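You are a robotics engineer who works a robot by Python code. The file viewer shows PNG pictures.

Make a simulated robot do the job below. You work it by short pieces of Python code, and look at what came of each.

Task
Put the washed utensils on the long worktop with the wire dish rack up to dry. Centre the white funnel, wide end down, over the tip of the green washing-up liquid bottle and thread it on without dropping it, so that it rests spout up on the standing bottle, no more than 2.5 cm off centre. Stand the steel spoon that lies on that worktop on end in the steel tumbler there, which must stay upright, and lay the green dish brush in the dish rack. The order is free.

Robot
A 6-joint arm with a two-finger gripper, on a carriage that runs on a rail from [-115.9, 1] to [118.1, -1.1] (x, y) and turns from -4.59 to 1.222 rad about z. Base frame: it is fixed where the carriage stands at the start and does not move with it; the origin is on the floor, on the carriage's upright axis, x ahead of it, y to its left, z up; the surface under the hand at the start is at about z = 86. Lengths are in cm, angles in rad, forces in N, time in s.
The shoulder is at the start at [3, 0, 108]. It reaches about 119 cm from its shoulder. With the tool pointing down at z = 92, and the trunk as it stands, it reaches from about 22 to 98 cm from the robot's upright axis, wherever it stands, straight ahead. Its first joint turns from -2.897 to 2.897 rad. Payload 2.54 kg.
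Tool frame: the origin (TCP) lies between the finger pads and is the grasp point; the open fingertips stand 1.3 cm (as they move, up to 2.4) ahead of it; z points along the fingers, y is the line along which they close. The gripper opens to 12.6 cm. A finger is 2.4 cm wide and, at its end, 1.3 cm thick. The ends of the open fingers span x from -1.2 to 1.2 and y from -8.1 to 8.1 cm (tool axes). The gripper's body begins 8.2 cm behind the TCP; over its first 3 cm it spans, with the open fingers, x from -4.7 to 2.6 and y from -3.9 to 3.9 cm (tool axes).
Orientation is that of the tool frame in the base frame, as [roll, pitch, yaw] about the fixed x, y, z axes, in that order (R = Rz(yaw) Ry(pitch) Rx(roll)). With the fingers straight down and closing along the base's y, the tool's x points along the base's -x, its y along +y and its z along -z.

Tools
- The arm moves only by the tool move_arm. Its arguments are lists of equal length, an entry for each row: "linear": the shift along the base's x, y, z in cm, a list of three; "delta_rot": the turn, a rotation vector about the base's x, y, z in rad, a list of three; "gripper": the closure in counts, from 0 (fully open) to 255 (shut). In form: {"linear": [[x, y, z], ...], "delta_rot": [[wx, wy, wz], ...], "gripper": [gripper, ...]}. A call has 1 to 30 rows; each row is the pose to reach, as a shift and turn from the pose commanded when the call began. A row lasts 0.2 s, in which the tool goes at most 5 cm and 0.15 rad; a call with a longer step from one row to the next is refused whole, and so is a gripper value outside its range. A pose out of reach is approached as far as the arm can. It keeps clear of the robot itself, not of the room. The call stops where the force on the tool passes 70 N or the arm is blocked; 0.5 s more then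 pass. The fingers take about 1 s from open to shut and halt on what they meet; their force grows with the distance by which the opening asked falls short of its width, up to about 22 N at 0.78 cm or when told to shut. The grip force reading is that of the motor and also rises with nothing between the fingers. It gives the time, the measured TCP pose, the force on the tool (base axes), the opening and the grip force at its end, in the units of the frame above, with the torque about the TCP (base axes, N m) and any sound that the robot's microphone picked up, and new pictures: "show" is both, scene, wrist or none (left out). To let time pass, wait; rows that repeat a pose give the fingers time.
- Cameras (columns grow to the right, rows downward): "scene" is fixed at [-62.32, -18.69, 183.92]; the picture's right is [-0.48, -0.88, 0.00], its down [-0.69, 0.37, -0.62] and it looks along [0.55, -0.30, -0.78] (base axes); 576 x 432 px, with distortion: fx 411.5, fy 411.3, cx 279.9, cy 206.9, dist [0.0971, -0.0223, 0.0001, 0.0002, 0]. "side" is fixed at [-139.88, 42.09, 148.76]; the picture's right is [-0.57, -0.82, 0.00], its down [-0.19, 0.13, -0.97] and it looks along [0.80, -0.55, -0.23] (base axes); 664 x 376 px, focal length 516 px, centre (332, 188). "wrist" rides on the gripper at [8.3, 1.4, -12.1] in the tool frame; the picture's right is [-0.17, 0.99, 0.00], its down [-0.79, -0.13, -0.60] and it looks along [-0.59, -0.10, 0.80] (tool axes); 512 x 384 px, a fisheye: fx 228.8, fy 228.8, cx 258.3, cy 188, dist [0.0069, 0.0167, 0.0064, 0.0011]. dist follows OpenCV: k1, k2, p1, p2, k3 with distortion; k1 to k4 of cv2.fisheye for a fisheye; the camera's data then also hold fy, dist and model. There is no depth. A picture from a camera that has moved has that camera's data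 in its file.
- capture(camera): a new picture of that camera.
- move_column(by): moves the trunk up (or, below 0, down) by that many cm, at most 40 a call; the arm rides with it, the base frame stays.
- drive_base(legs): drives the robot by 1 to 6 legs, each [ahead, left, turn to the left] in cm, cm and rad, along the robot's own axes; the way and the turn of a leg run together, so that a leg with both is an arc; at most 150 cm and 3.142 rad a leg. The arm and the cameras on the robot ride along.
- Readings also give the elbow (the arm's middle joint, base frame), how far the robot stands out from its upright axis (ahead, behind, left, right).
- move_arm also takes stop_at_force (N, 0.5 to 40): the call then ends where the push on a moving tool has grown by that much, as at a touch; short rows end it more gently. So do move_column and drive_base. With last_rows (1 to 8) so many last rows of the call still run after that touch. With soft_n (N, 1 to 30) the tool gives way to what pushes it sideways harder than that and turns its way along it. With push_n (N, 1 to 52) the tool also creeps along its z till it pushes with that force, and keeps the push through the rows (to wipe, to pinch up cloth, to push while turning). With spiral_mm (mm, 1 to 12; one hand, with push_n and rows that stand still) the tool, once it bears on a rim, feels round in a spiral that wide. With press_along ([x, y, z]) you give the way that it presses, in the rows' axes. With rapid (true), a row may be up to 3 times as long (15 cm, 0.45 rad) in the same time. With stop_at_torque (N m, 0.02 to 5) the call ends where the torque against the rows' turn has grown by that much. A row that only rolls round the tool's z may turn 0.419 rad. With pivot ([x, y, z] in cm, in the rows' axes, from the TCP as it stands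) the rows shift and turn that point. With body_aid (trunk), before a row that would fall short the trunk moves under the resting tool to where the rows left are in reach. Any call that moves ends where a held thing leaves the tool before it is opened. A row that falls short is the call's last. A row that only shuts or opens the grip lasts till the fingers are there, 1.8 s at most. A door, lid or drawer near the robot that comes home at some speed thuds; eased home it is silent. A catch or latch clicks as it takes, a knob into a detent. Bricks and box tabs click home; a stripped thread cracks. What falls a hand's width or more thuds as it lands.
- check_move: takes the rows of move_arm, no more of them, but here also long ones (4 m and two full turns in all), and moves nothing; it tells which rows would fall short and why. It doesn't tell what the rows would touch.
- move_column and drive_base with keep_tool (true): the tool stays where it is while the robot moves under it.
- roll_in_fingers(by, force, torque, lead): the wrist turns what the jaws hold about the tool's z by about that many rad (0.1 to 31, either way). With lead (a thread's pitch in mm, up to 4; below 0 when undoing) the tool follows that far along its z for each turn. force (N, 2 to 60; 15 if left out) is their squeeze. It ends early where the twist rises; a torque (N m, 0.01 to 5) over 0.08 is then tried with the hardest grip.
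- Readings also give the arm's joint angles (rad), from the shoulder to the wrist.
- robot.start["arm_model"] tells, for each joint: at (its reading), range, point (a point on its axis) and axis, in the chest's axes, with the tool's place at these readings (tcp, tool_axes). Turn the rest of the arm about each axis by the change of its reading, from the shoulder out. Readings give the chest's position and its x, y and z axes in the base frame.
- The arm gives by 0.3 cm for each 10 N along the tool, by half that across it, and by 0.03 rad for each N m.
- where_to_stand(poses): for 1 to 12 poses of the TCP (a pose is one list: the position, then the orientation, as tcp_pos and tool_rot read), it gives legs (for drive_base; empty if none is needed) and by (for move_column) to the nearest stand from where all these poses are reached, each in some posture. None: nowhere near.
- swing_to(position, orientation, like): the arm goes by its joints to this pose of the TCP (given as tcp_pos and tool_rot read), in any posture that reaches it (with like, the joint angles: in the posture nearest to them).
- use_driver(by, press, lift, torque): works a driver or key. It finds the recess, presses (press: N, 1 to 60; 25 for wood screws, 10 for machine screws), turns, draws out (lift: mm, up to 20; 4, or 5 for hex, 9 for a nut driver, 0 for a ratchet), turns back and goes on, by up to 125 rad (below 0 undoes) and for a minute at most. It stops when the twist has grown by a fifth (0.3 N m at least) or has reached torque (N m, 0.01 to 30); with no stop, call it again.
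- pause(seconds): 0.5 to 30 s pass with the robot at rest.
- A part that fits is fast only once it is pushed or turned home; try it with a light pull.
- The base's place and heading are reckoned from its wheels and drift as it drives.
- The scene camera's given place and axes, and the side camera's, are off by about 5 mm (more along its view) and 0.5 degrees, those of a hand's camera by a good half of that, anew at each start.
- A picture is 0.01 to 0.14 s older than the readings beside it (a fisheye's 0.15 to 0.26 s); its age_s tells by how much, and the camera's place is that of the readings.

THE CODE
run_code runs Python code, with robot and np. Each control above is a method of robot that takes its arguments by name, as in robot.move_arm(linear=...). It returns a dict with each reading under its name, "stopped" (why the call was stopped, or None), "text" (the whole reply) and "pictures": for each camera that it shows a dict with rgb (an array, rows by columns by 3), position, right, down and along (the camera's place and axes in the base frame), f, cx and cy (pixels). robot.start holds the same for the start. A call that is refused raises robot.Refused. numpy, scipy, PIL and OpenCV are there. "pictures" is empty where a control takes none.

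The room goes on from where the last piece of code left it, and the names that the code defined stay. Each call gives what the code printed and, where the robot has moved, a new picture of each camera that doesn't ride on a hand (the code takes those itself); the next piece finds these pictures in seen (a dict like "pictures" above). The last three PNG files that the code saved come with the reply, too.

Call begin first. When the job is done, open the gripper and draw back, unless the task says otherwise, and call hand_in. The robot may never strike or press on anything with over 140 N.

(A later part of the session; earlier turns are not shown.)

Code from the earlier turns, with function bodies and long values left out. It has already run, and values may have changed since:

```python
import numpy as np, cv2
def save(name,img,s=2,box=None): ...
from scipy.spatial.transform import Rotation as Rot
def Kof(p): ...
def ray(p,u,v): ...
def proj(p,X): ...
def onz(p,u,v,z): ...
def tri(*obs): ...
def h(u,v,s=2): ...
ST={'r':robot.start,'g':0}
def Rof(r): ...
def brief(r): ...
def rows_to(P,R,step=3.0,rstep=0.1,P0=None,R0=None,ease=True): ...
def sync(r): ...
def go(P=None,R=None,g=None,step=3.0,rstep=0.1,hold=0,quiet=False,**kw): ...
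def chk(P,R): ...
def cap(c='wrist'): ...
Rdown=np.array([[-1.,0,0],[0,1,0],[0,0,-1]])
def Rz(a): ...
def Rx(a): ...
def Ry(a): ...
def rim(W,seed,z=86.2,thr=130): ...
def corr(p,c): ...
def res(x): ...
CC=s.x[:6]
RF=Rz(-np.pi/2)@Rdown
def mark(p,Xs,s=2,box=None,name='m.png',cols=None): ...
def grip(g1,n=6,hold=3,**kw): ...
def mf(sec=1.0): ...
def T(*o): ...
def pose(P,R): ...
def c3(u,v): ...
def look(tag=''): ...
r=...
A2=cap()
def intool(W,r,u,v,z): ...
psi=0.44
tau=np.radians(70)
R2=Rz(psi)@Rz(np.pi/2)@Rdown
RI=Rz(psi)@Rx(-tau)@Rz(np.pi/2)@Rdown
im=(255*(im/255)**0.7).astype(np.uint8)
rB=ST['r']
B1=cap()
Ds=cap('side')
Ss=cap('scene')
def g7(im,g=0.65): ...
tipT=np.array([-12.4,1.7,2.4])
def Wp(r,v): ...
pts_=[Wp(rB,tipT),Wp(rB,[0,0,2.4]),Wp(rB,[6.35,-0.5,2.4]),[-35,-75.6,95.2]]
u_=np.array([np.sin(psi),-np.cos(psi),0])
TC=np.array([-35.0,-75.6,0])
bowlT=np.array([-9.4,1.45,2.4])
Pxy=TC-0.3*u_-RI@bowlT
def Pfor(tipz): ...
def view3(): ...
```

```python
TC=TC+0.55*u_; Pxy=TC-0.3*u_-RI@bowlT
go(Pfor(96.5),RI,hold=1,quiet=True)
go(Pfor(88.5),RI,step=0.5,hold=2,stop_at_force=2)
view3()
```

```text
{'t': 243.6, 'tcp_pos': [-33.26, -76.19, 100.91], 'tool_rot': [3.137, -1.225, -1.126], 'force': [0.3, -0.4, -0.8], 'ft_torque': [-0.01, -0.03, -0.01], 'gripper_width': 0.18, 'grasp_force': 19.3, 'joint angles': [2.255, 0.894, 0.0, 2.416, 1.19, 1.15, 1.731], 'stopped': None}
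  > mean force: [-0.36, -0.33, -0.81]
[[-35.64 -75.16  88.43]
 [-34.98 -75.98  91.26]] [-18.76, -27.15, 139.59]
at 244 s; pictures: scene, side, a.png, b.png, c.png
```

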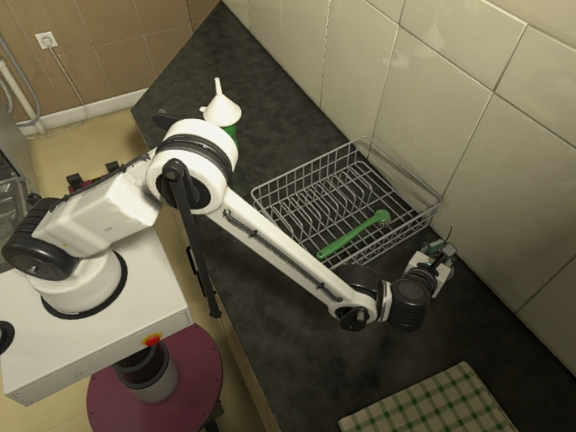

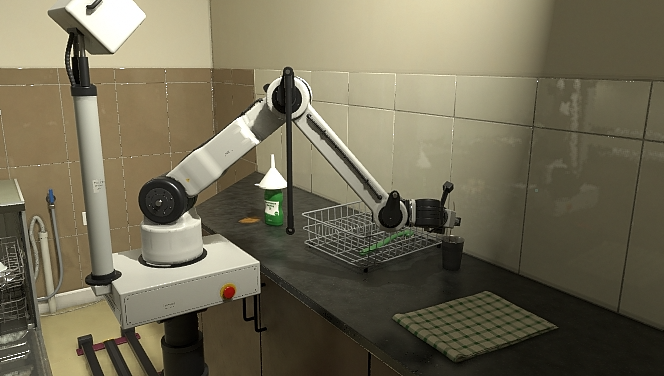

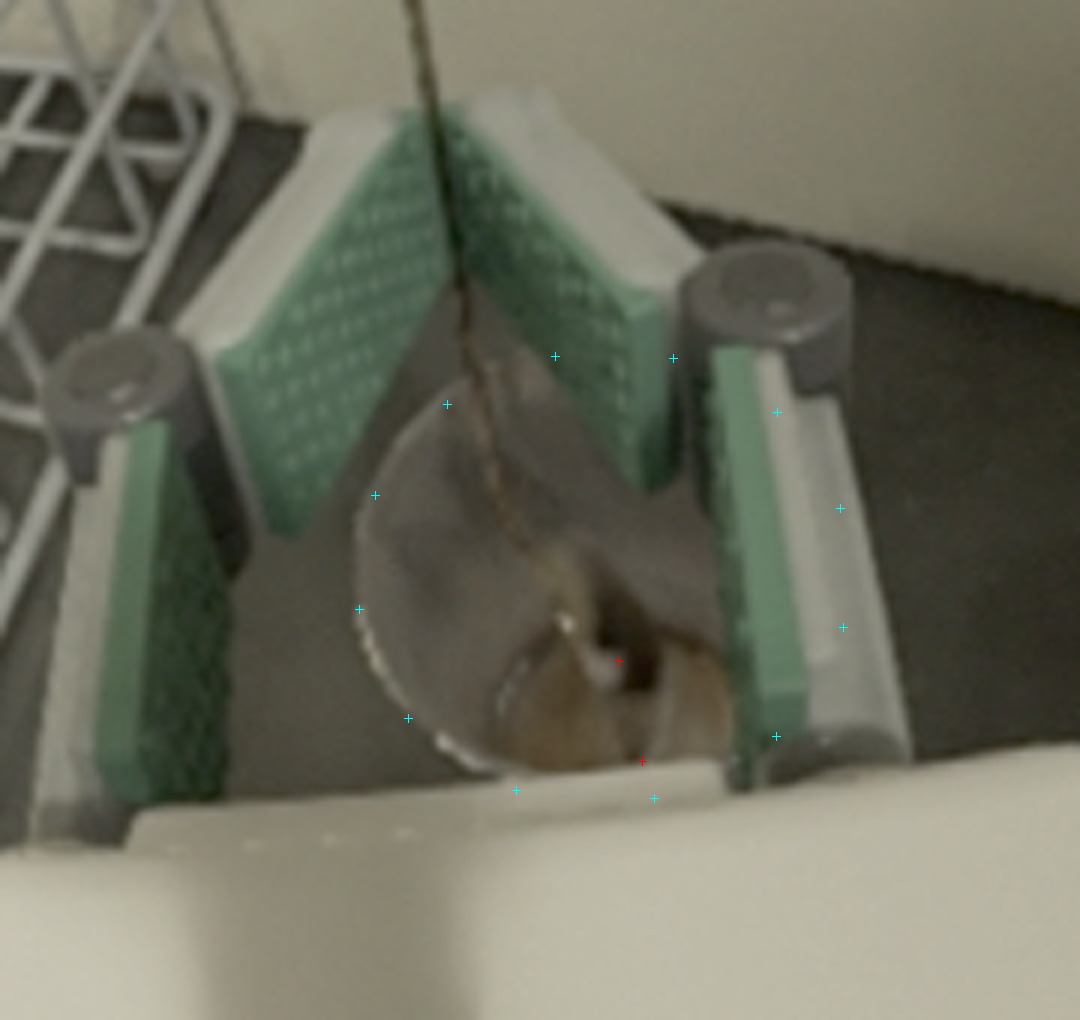

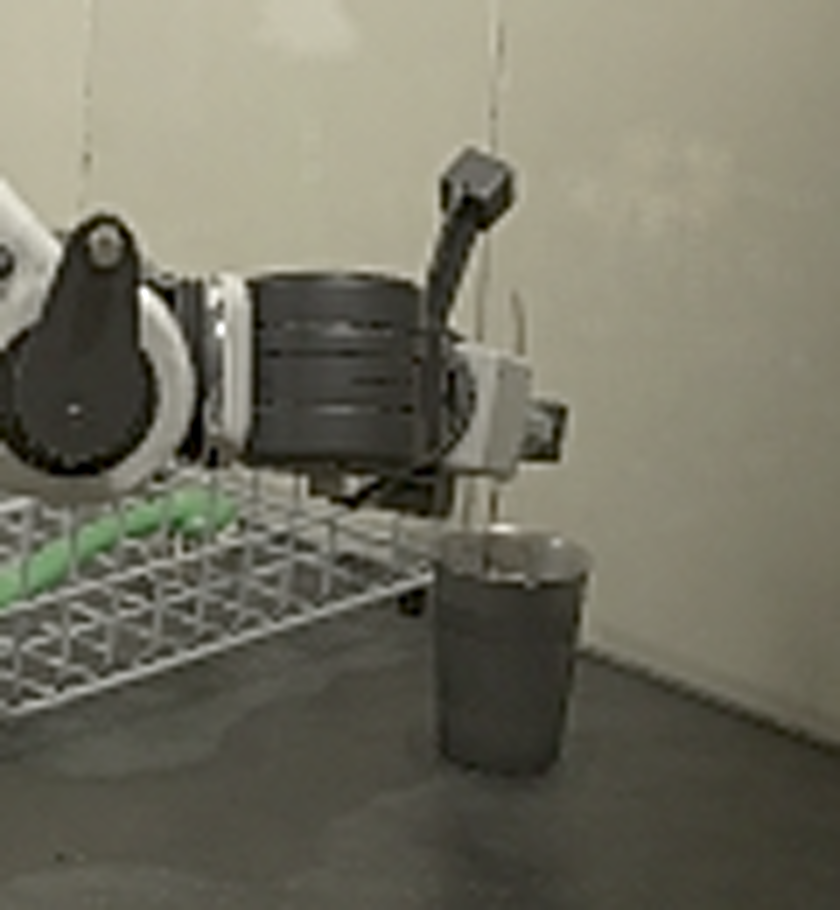

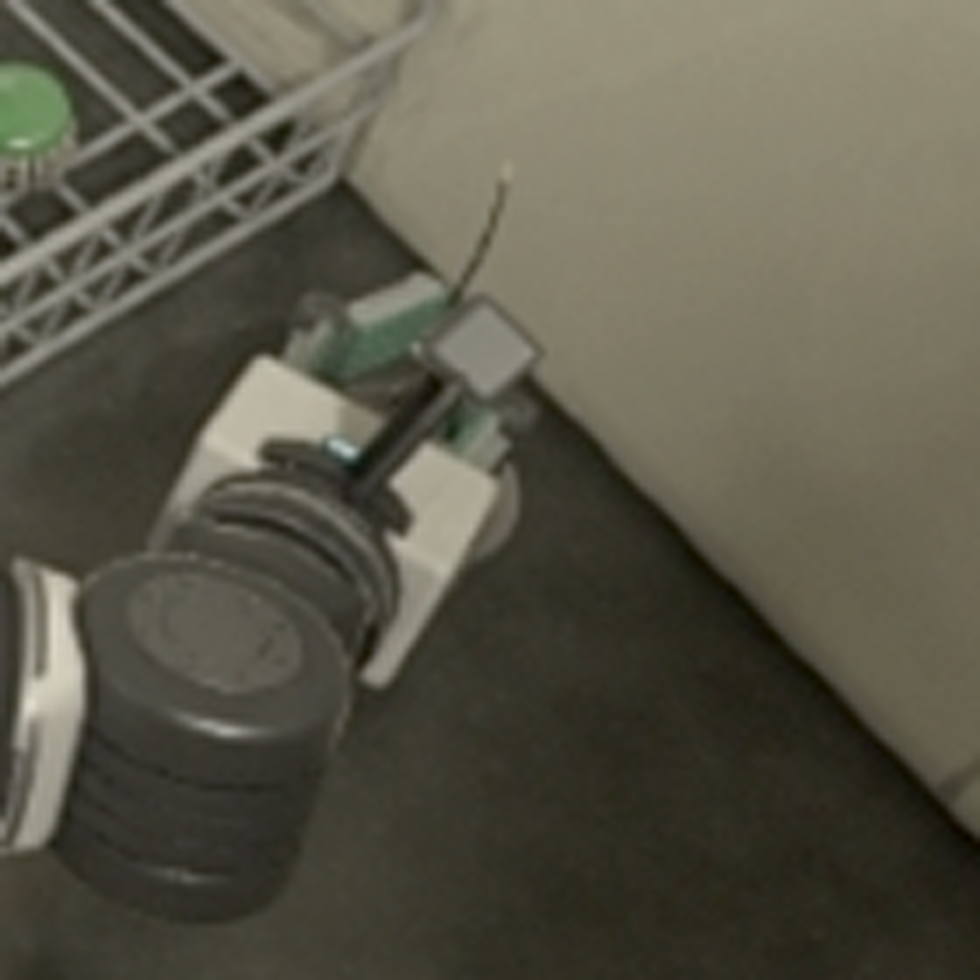

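```python
go(Pfor(85.9),RI,step=0.12,hold=2,stop_at_force=1.5)
print(mf(1.0))
view3()
```

```text
!! stopped/err stopped in row 18: the force on the tool changed by as much as was asked; the commanded pose now lies on the row's line, as far along as the tool got 0.6768136906619302
t: 247.8
tcp_pos: [-33.22, -76.27, 99.02]
tool_rot: [3.133, -1.227, -1.125]
force: [0.0, 0.3, -0.3]
ft_torque: [-0.03, -0.03, 0.0]
gripper_width: 0.18
grasp_force: 19.2
joint angles: [2.253, 0.927, 0.0, 2.443, 1.19, 1.15, 1.73]
elbow: [-19.47, -27.8, 138.55]
joints allow a turn about the tool's z of: [1.222, -4.712]
trunk travel left (down, up): [-33.8, 15.2]
robot x, y, heading: [0.33, -0.02, 0.003]
stands out: [141.2, 139.0, 26.8, 79.0]
chest position: [0.12, 0.05, 111.65]
chest axes: [[1.0, 0.0, 0.0], [0.0, 1.0, 0.0], [0.0, 0.0, 1.0]]
stopped in row 18: the force on the tool changed by as much as was asked; the commanded pose now lies on the row's line, as far along as the tool got
{'t': 247.8, 'tcp_pos': [-33.22, -76.27, 99.02], 'tool_rot': [3.133, -1.227, -1.125], 'force': [0.0, 0.3, -0.3], 'ft_torque': [-0.03, -0.03, 0.0], 'gripper_width': 0.18, 'grasp_force': 19.2, 'joint angles': [2.253, 0.927, 0.0, 2.443, 1.19, 1.15, 1.73], 'stopped': "stopped in row 18: the force on the tool changed by as much as was asked; the commanded pose now lies on the row's line, as far along as the tool got"}
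  > stopped in row 18: the force on the tool changed by as much as was asked; the commanded pose now lies on the row's line, as far along as the tool got
(array([ 0.09, -0.26, -0.25]), array([-33.22, -76.27,  99.02]), array([0.  , 0.01, 0.01]))
[[-35.62 -75.22  86.55]
 [-34.95 -76.03  89.37]] [-19.47, -27.8, 138.55]
at 249 s; pictures: scene, side, a.png, b.png, c.png
```

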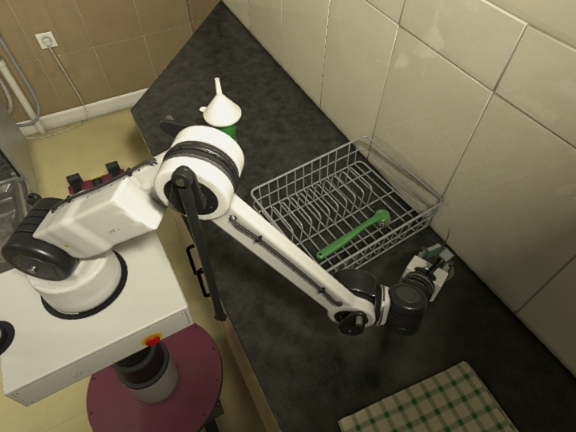

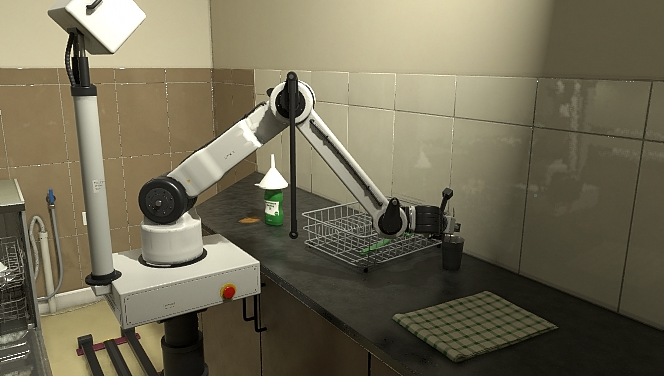

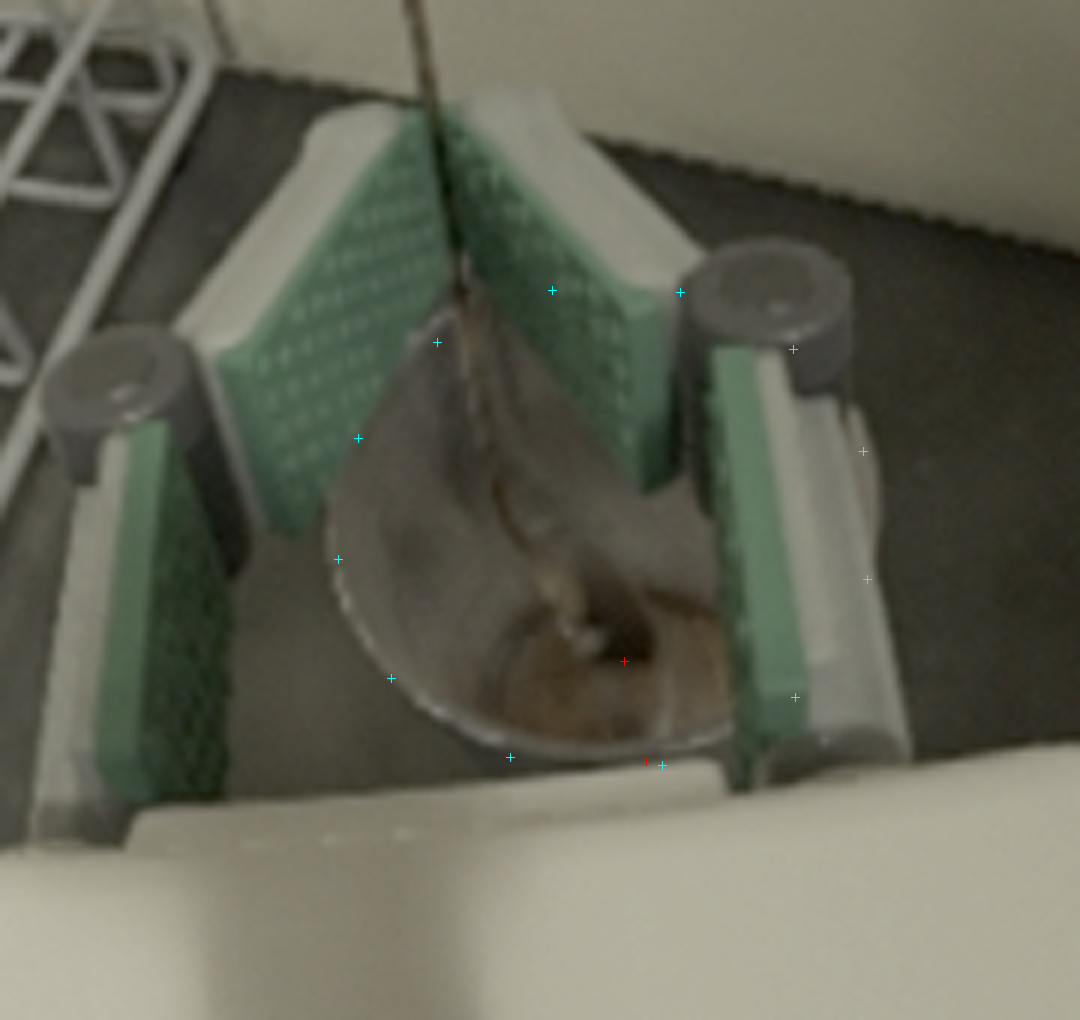

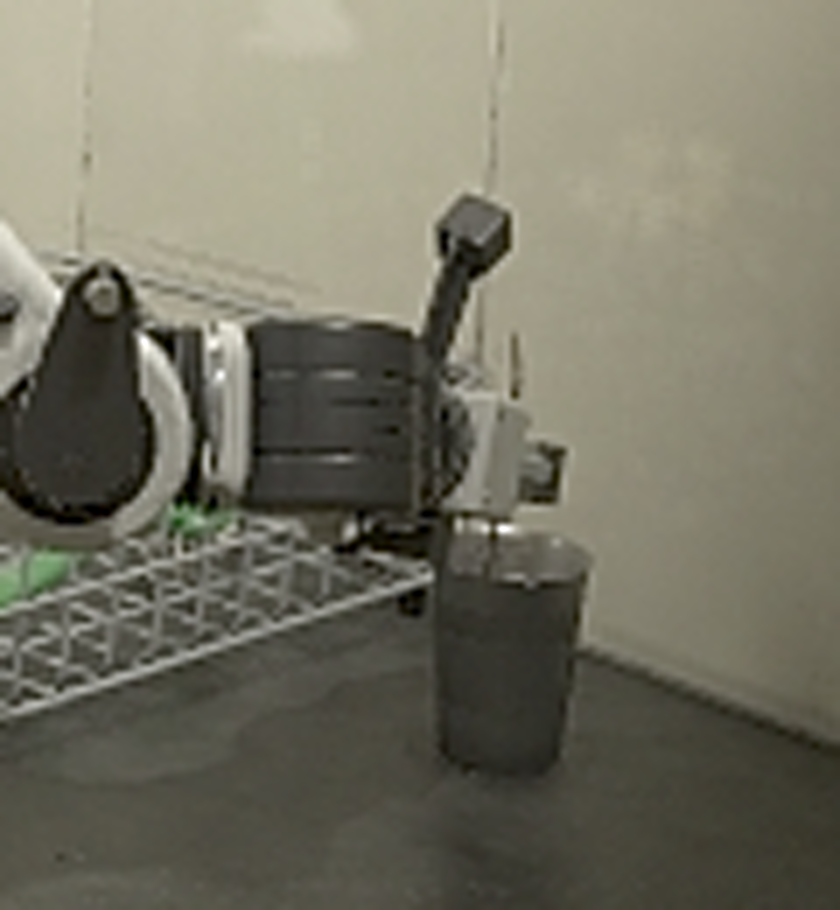

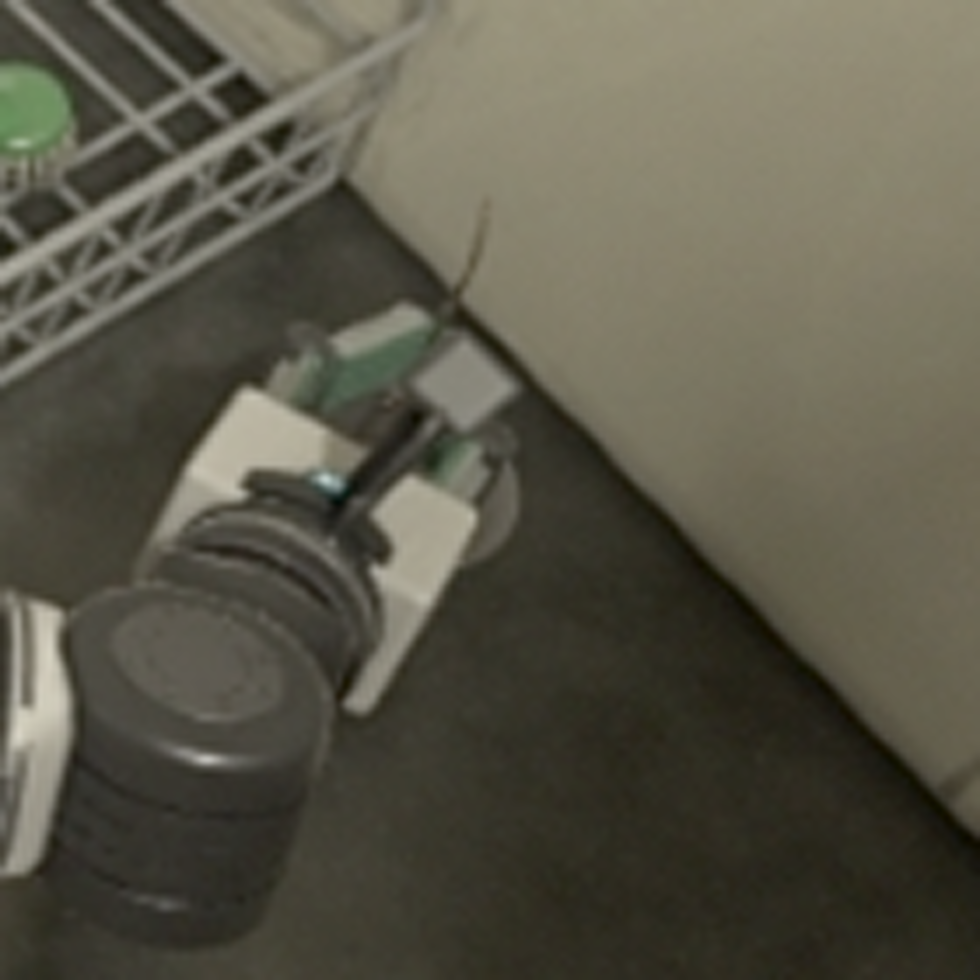

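```python
for i in range(3):
    go(ST['P']+[0,0,-0.07],hold=1,quiet=True); f,p_,t=mf(0.7); print(f,p_,t)
    if f[2]>0.4: break
grip(240,n=1,hold=2)
robot.pause(seconds=1)
grip(200,n=2,hold=2)
print(mf(1.5))
view3()
```

```text
[-0.19  0.46 -0.3 ] [-33.22 -76.27  99.02] [-0.04  0.04 -0.01]
[ 0.42 -0.12  3.08] [-33.2  -76.27  99.  ] [-0.02 -0.02  0.05]
{'t': 252.0, 'tcp_pos': [-33.23, -76.23, 98.84], 'tool_rot': [3.134, -1.226, -1.122], 'force': [1.1, -0.4, -0.1], 'ft_torque': [0.0, 0.0, 0.01], 'gripper_width': 0.67, 'grasp_force': 0.0, 'joint angles': [2.253, 0.929, 0.0, 2.445, 1.19, 1.15, 1.73], 'stopped': None}
  > mean force: [0.04, -0.12, 0.9]
{'t': 254.4, 'tcp_pos': [-33.23, -76.23, 98.84], 'tool_rot': [3.133, -1.226, -1.125], 'force': [-0.7, -0.2, -0.4], 'ft_torque': [0.01, 0.02, 0.02], 'gripper_width': 2.59, 'grasp_force': 0.2, 'joint angles': [2.253, 0.929, 0.0, 2.445, 1.19, 1.15, 1.73], 'stopped': None}
  > mean force: [-0.05, 0.16, 0.16]
(array([-0.03, -0.15,  0.2 ]), array([-33.23, -76.23,  98.84]), array([ 0.03, -0.03, -0.04]))
[[-35.62 -75.22  86.36]
 [-34.96 -76.02  89.19]] [-19.53, -27.95, 138.76]
at 256 s; pictures: scene, side, a.png, b.png, c.png
```

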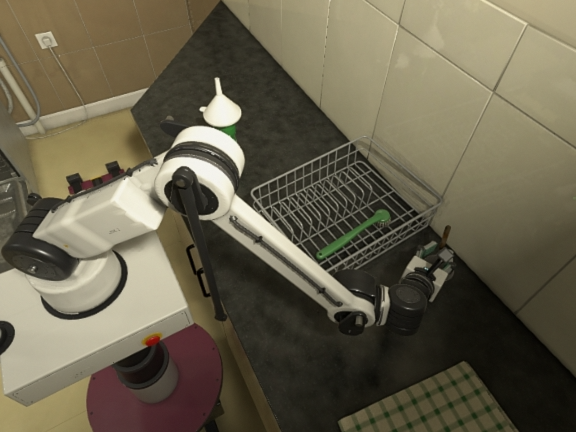

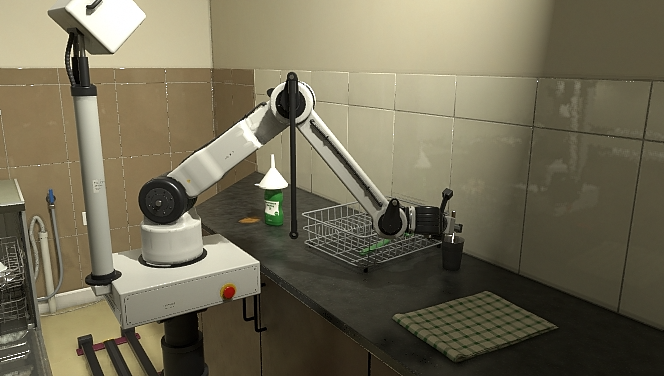

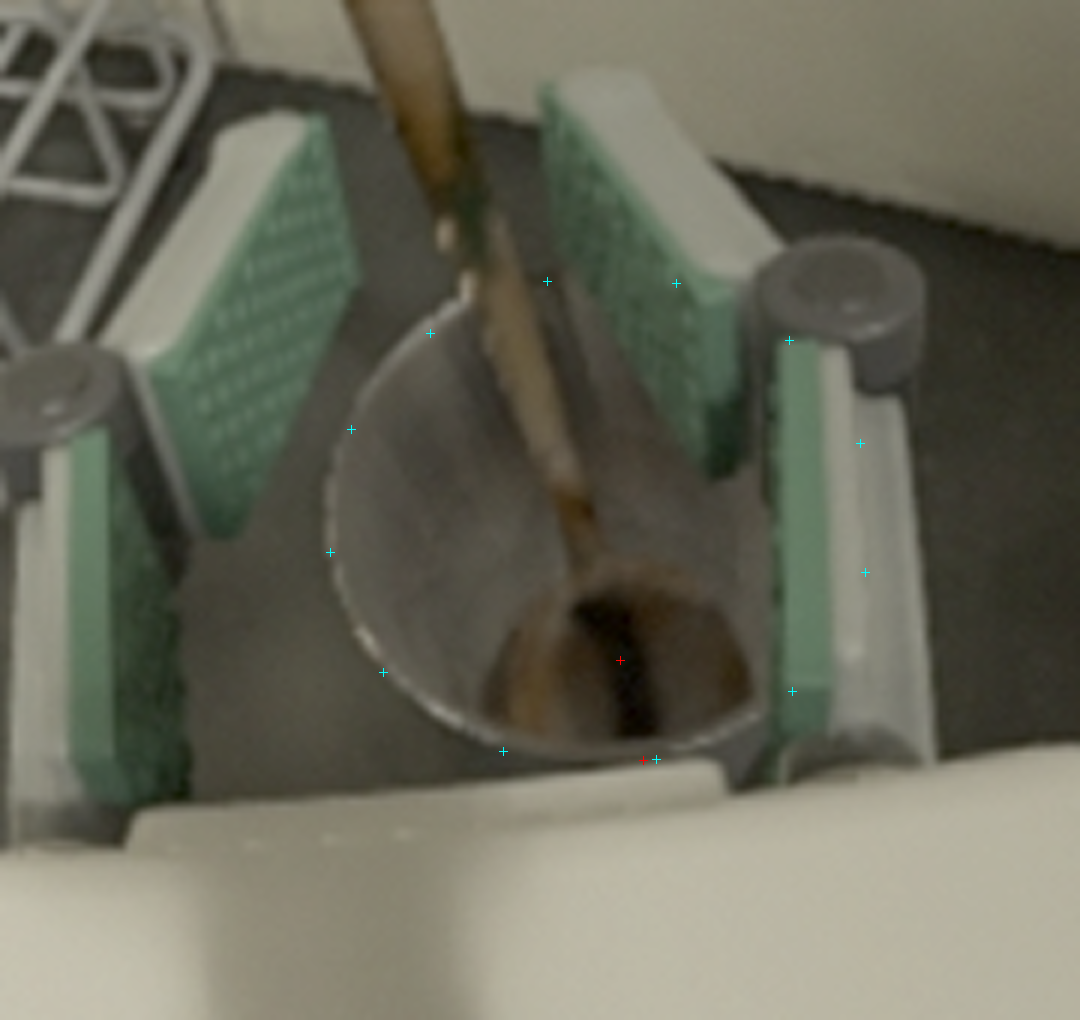

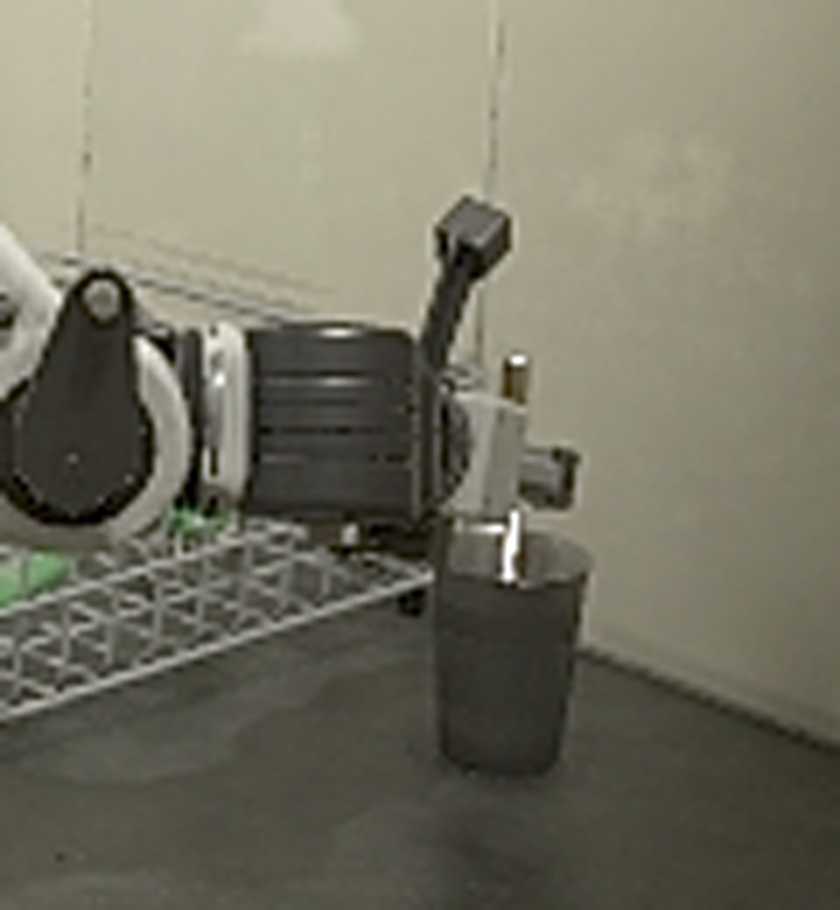

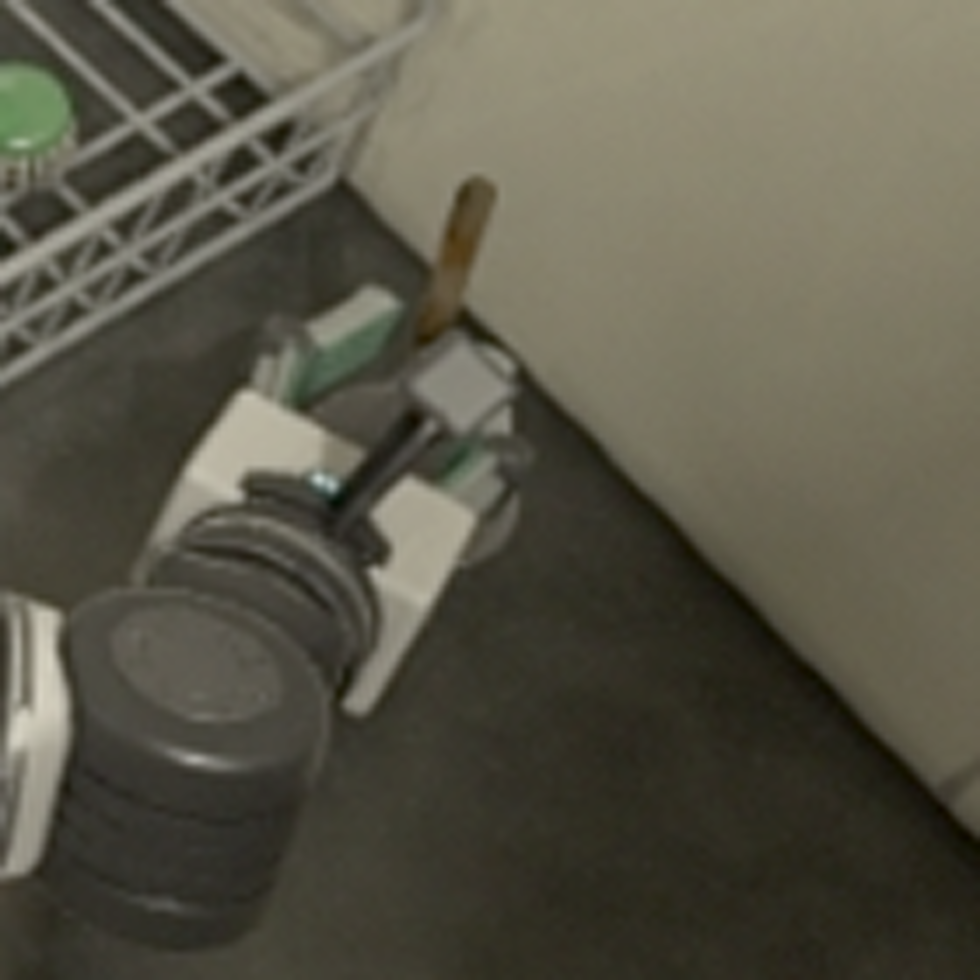

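```python
go(ST['P']-7*RI[:,2]+[0,0,0.7],RI,step=1,hold=1)
go(ST['P']+[-2,4,10],RI,step=2,hold=2,g=0)
F1=cap(); save('a.png',g7(F1['rgb'],0.8),2)
go([-46,-54,120],R2,step=2,rstep=0.08,hold=1)
go([-40,-52,124],RF,step=2,rstep=0.12,hold=1)
go([-25,-55,126],RF,step=3,hold=3)
F2=cap(); save('b.png',g7(F2['rgb'],0.8),2)
Ds=cap('side'); save('c.png',g7(Ds['rgb'],0.8),4,(230,130,500,310))
```

```text
{'t': 258.0, 'tcp_pos': [-35.9, -70.16, 102.08], 'tool_rot': [3.138, -1.214, -1.129], 'force': [0.1, 0.1, -0.6], 'ft_torque': [0.01, 0.02, 0.0], 'gripper_width': 2.59, 'grasp_force': 0.1, 'joint angles': [2.337, 0.833, 0.0, 2.443, 1.189, 1.229, 1.703], 'stopped': None}
{'t': 259.8, 'tcp_pos': [-38.14, -66.21, 111.9], 'tool_rot': [-3.137, -1.213, -1.14], 'force': [0.1, -0.1, -0.8], 'ft_torque': [-0.01, 0.0, -0.01], 'gripper_width': 12.5, 'grasp_force': 0.1, 'joint angles': [2.4, 0.654, 0.0, 2.285, 1.197, 1.288, 1.682], 'stopped': None}
  > mean force: [0.1, 0.12, 0.6]
{'t': 263.5, 'tcp_pos': [-46.03, -53.82, 119.88], 'tool_rot': [-3.135, 0.004, -1.127], 'force': [0.6, -0.4, -0.3], 'ft_torque': [-0.03, -0.01, -0.02], 'gripper_width': 12.5, 'grasp_force': 0.1, 'joint angles': [2.309, 0.52, 0.0, 1.742, -0.002, 1.576, 1.96], 'stopped': None}
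{'t': 268.7, 'tcp_pos': [-40.03, -51.88, 124.05], 'tool_rot': [3.14, 0.004, 1.574], 'force': [-0.5, 0.9, -0.4], 'ft_torque': [0.02, -0.02, 0.03], 'gripper_width': 12.5, 'grasp_force': 0.0, 'joint angles': [2.264, 0.375, 0.0, 1.71, 0.003, 1.567, -0.696], 'stopped': None}
{'t': 270.5, 'tcp_pos': [-25.05, -54.99, 126.01], 'tool_rot': [3.141, 0.005, 1.572], 'force': [0.3, -0.1, -0.3], 'ft_torque': [0.02, 0.01, -0.05], 'gripper_width': 12.5, 'grasp_force': 0.0, 'joint angles': [2.044, 0.239, 0.0, 1.707, 0.002, 1.567, -0.475], 'stopped': None}
  > mean force: [0.89, -0.24, 0.13]
at 271 s; pictures: scene, side, a.png, b.png, c.png
```

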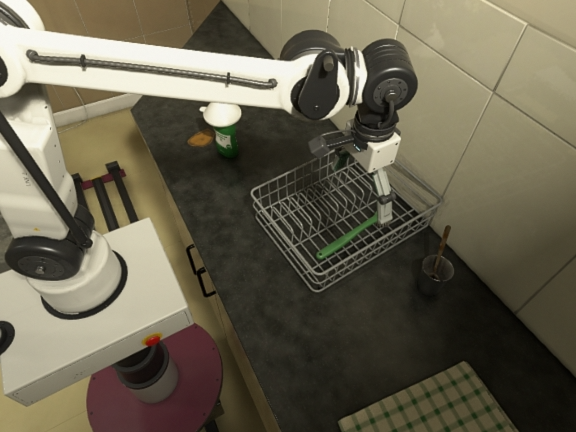

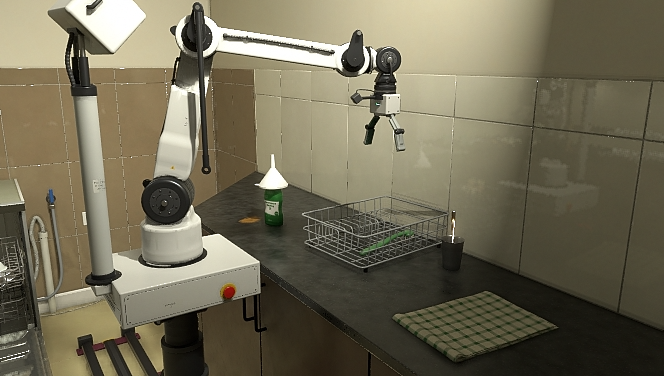

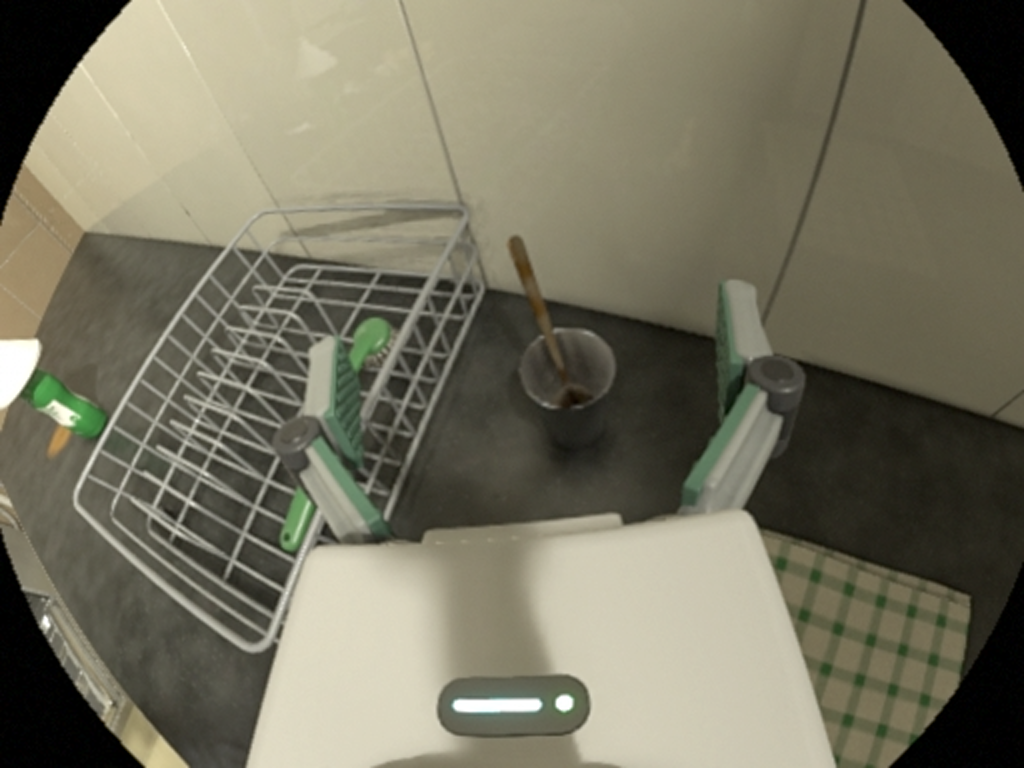

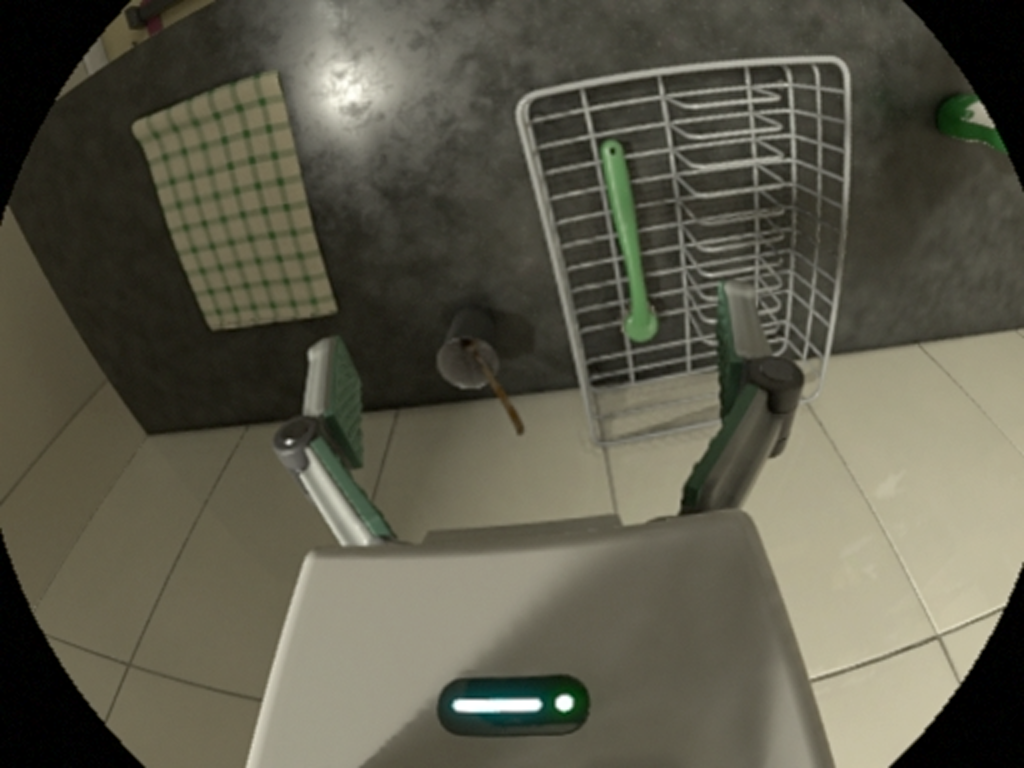

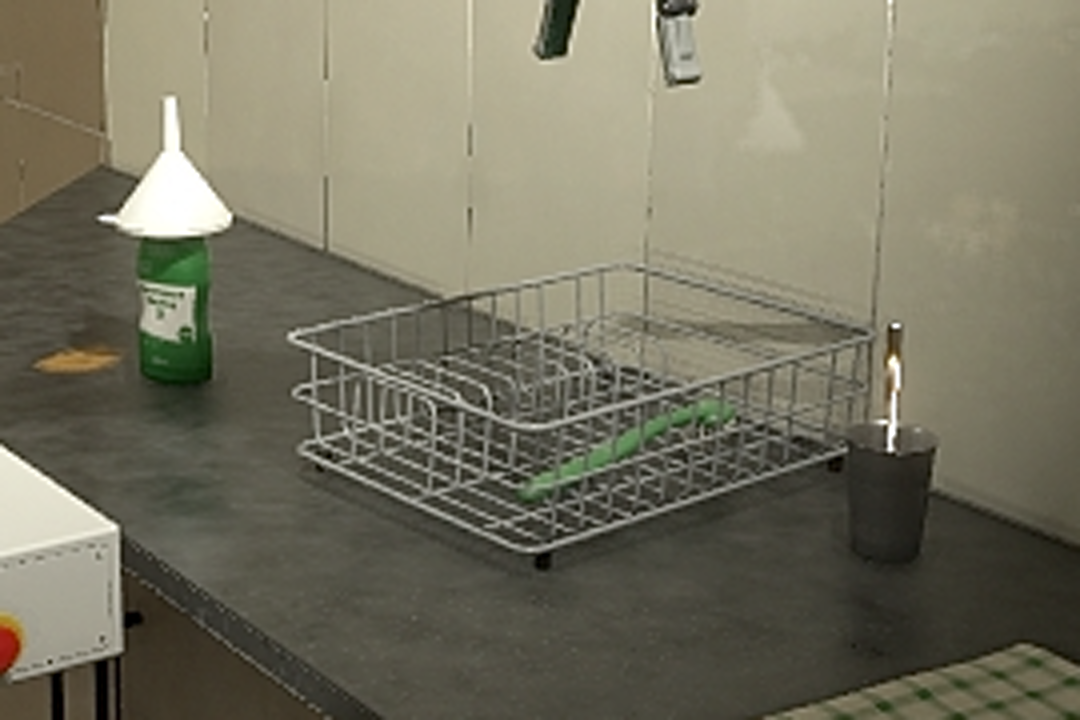

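```python
E,e=T((F1,516,238),(F2,521,434)); print('spoon end',E,e, 'height above top',E[2]-85.95,'lean deg',np.degrees(np.arccos(min(1,(E[2]-86.2)/18.7))))
go([0,-52,134],Rdown,rstep=0.12,hold=1,quiet=True)
go([26,-50,134],Rdown,hold=3); G1=cap()
go([38,-42,134],Rdown,hold=3); G2=cap()
mark(corr(G1,CC),[[35.9,-50.5,z] for z in (107.7,113.7)],4,(150,50,370,270),'a.png',[(255,0,0),(0,0,255)])
mark(corr(G2,CC),[[35.9,-50.5,z] for z in (107.7,113.7)],4,(100,0,320,220),'b.png',[(255,0,0),(0,0,255)])
for G in (G1,G2):
    c_=corr(G,CC); sd=proj(c_,[33,-50.5,104.5])[0]; print('rim centre',rim(c_,sd,101.7,130))
go([-2.4,-50,134],Rdown,hold=3)
robot.pause(seconds=5)
Ss=cap('scene'); save('c.png',Ss['rgb'],2)
```

```text
spoon end [-29.44 -81.55 102.23] [0.26 0.26] height above top 16.28207891412869 lean deg 30.98184853370678
{'t': 276.4, 'tcp_pos': [26.09, -49.84, 133.98], 'tool_rot': [-3.139, 0.0, 3.137], 'force': [0.3, 0.1, 0.3], 'ft_torque': [-0.02, 0.04, 0.03], 'gripper_width': 12.5, 'grasp_force': 0.0, 'joint angles': [1.138, 0.08, 0.0, 1.543, 0.0, 1.567, -1.133], 'stopped': None}
  > mean force: [0.82, 0.16, -0.06]
{'t': 278.1, 'tcp_pos': [38.05, -41.74, 134.15], 'tool_rot': [-3.138, 0.002, -3.137], 'force': [0.8, -0.6, -1.0], 'ft_torque': [-0.06, 0.0, 0.03], 'gripper_width': 12.5, 'grasp_force': 0.0, 'joint angles': [0.874, 0.072, 0.0, 1.539, -0.002, 1.566, -0.876], 'stopped': None}
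  > mean force: [0.6, 0.46, 0.24]
rim centre (array([ 35.86, -50.47]), np.float64(5.665579631039097))
rim centre (array([ 35.74, -50.3 ]), np.float64(5.528334541496884))
!! stopped/err None 35.61169892043905
t: 279.2
tcp_pos: [32.49, -42.87, 134.21]
tool_rot: [-3.139, 0.007, -3.137]
force: [-0.5, 0.3, -0.2]
ft_torque: [0.02, 0.0, -0.02]
gripper_width: 12.5
grasp_force: 0.0
joint angles: [0.97, 0.014, 0.0, 1.543, 0.002, 1.566, -0.974]
elbow: [3.46, -0.33, 156.44]
out of reach, approached as far as the arm can: row 3 (row 3: the arm would meet the robot's body; short by 3.2 cm and 0.0 rad)
joints allow a turn about the tool's z of: [3.84, -1.92]
trunk travel left (down, up): [-33.8, 15.2]
robot x, y, heading: [0.33, -0.02, 0.003]
stands out: [141.2, 139.0, 26.8, 51.0]
chest position: [0.12, 0.04, 111.65]
chest axes: [[1.0, 0.0, 0.0], [0.0, 1.0, 0.0001], [0.0, -0.0001, 1.0]]
{'t': 279.2, 'tcp_pos': [32.49, -42.87, 134.21], 'tool_rot': [-3.139, 0.007, -3.137], 'force': [-0.5, 0.3, -0.2], 'ft_torque': [0.02, 0.0, -0.02], 'gripper_width': 12.5, 'grasp_force': 0.0, 'joint angles': [0.97, 0.014, 0.0, 1.543, 0.002, 1.566, -0.974], 'stopped': None}
  > out of reach, approached as far as the arm can: row 3 (row 3: the arm would meet the robot's body; short by 3.2 cm and 0.0 rad)
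at 284 s; pictures: scene, side, a.png, b.png, c.png
```

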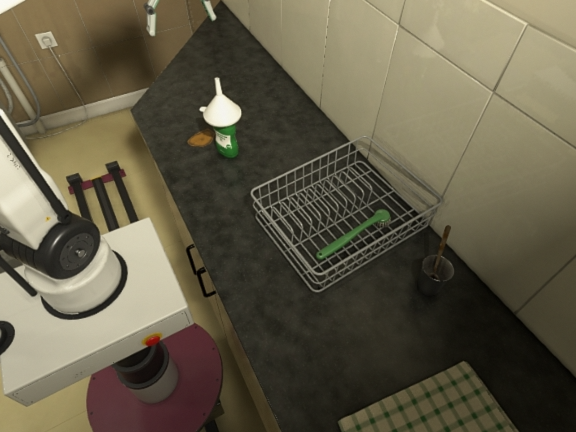

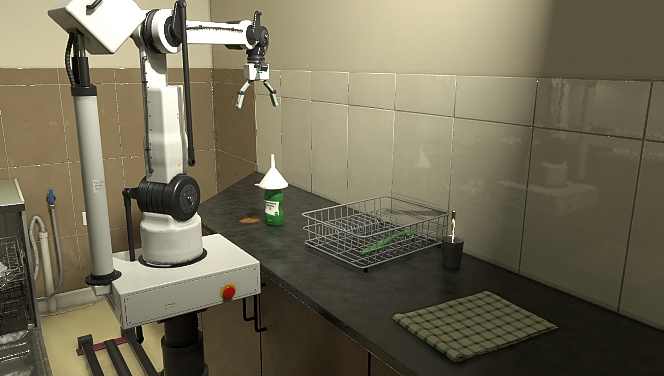

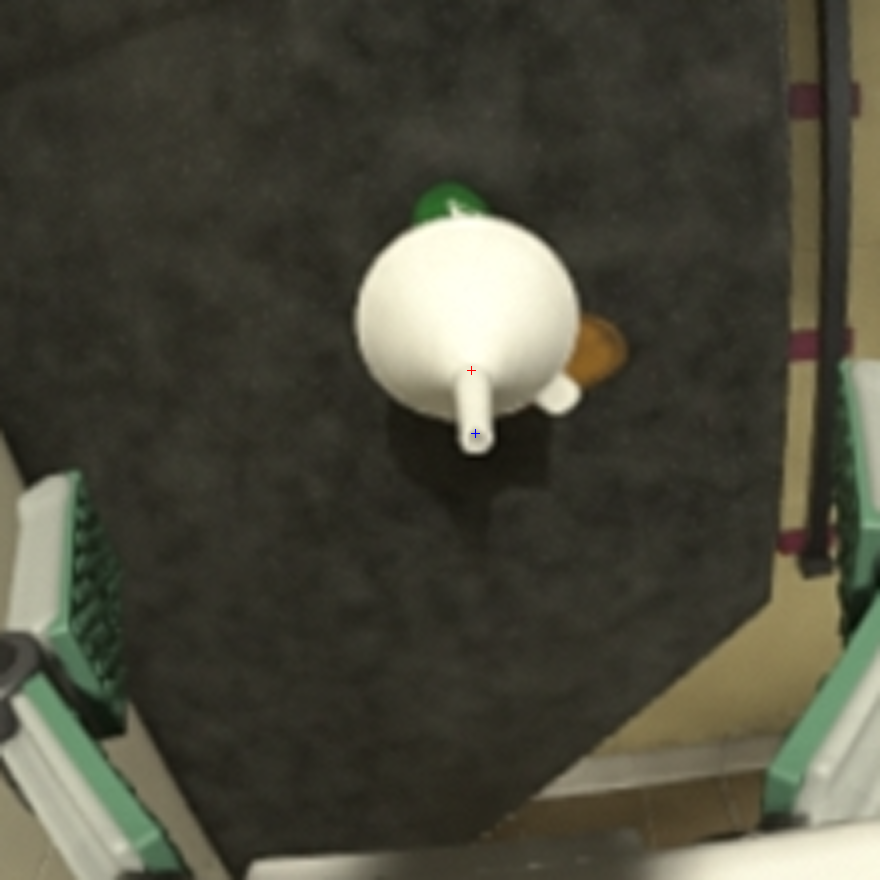

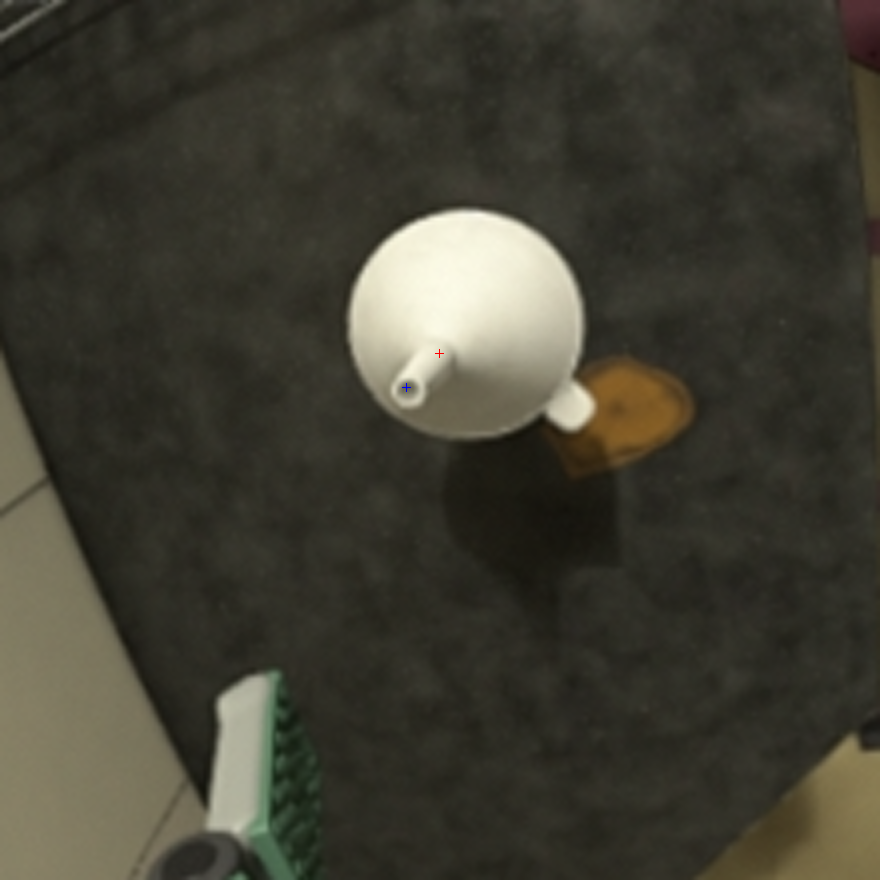

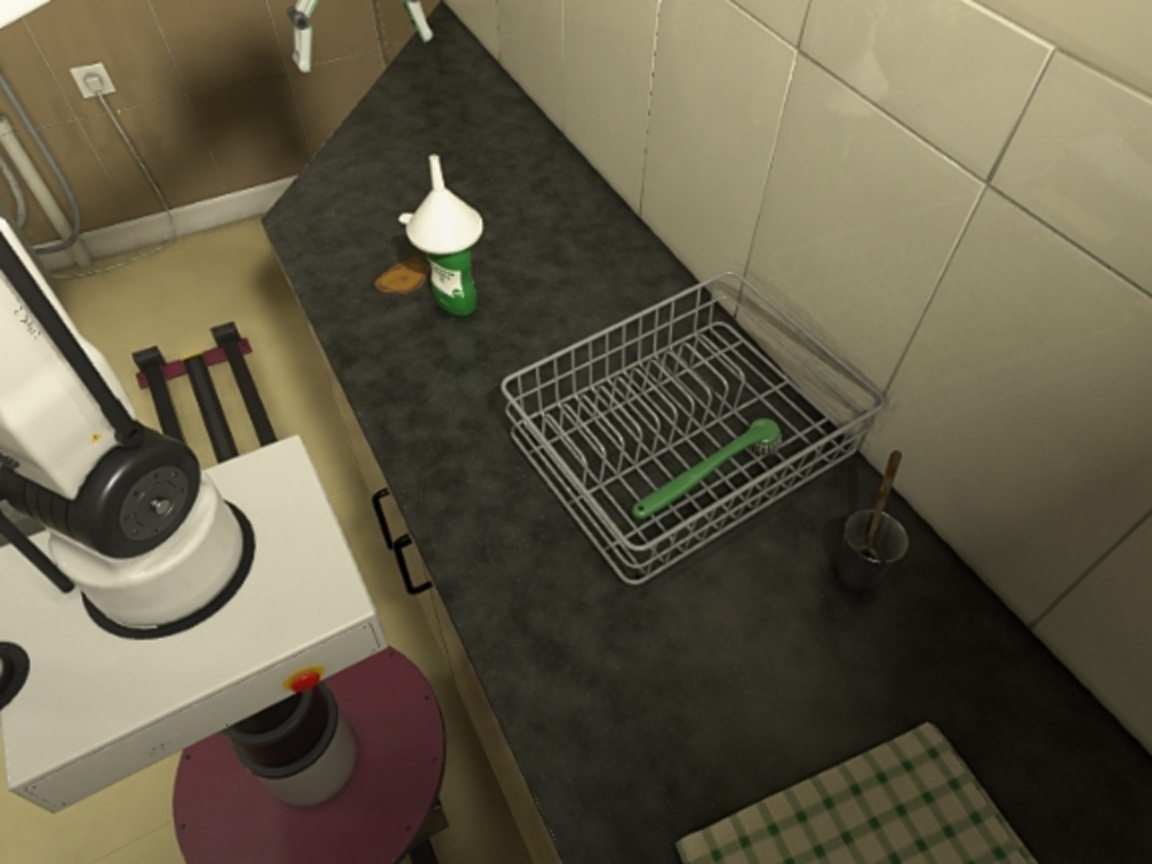

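```python
go([30,-54,135],Rdown,hold=1)
go([0,-58,135],Rdown,hold=3)
r=robot.pause(seconds=3); print(r['text'])
Ds=cap('side'); save('c.png',g7(Ds['rgb'],0.8),4,(230,130,500,310))
```

```text
{'t': 285.8, 'tcp_pos': [29.88, -54.15, 134.68], 'tool_rot': [3.138, -0.001, 3.139], 'force': [0.1, -0.7, -0.1], 'ft_torque': [0.01, -0.03, 0.02], 'gripper_width': 12.5, 'grasp_force': 0.2, 'joint angles': [1.108, 0.211, 0.0, 1.503, 0.0, 1.574, -1.103], 'stopped': None}
{'t': 288.7, 'tcp_pos': [0.11, -58.04, 134.63], 'tool_rot': [3.136, -0.001, 3.141], 'force': [0.5, -0.1, 0.4], 'ft_torque': [-0.01, 0.01, 0.07], 'gripper_width': 12.5, 'grasp_force': 0.1, 'joint angles': [1.621, 0.159, 0.0, 1.513, -0.003, 1.576, -1.616], 'stopped': None}
  > mean force: [-0.11, -0.32, 0.02]
t: 291.7
tcp_pos: [0.13, -58.02, 134.63]
tool_rot: [3.136, -0.003, 3.139]
force: [-0.2, 0.4, 0.9]
mean force: [0.0, 0.06, -0.1]
ft_torque: [-0.01, 0.02, -0.02]
gripper_width: 12.5
grasp_force: 0.0
joint angles: [1.62, 0.159, 0.0, 1.515, -0.003, 1.574, -1.616]
elbow: [2.93, -7.1, 155.87]
trunk travel left (down, up): [-33.8, 15.2]
robot x, y, heading: [0.33, -0.02, 0.003]
stands out: [141.2, 139.0, 26.8, 66.2]
chest position: [0.12, 0.05, 111.65]
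chest axes: [[1.0, 0.0, 0.0], [0.0, 1.0, 0.0], [0.0, 0.0, 1.0]]
at 292 s; pictures: scene, side, c.png
```

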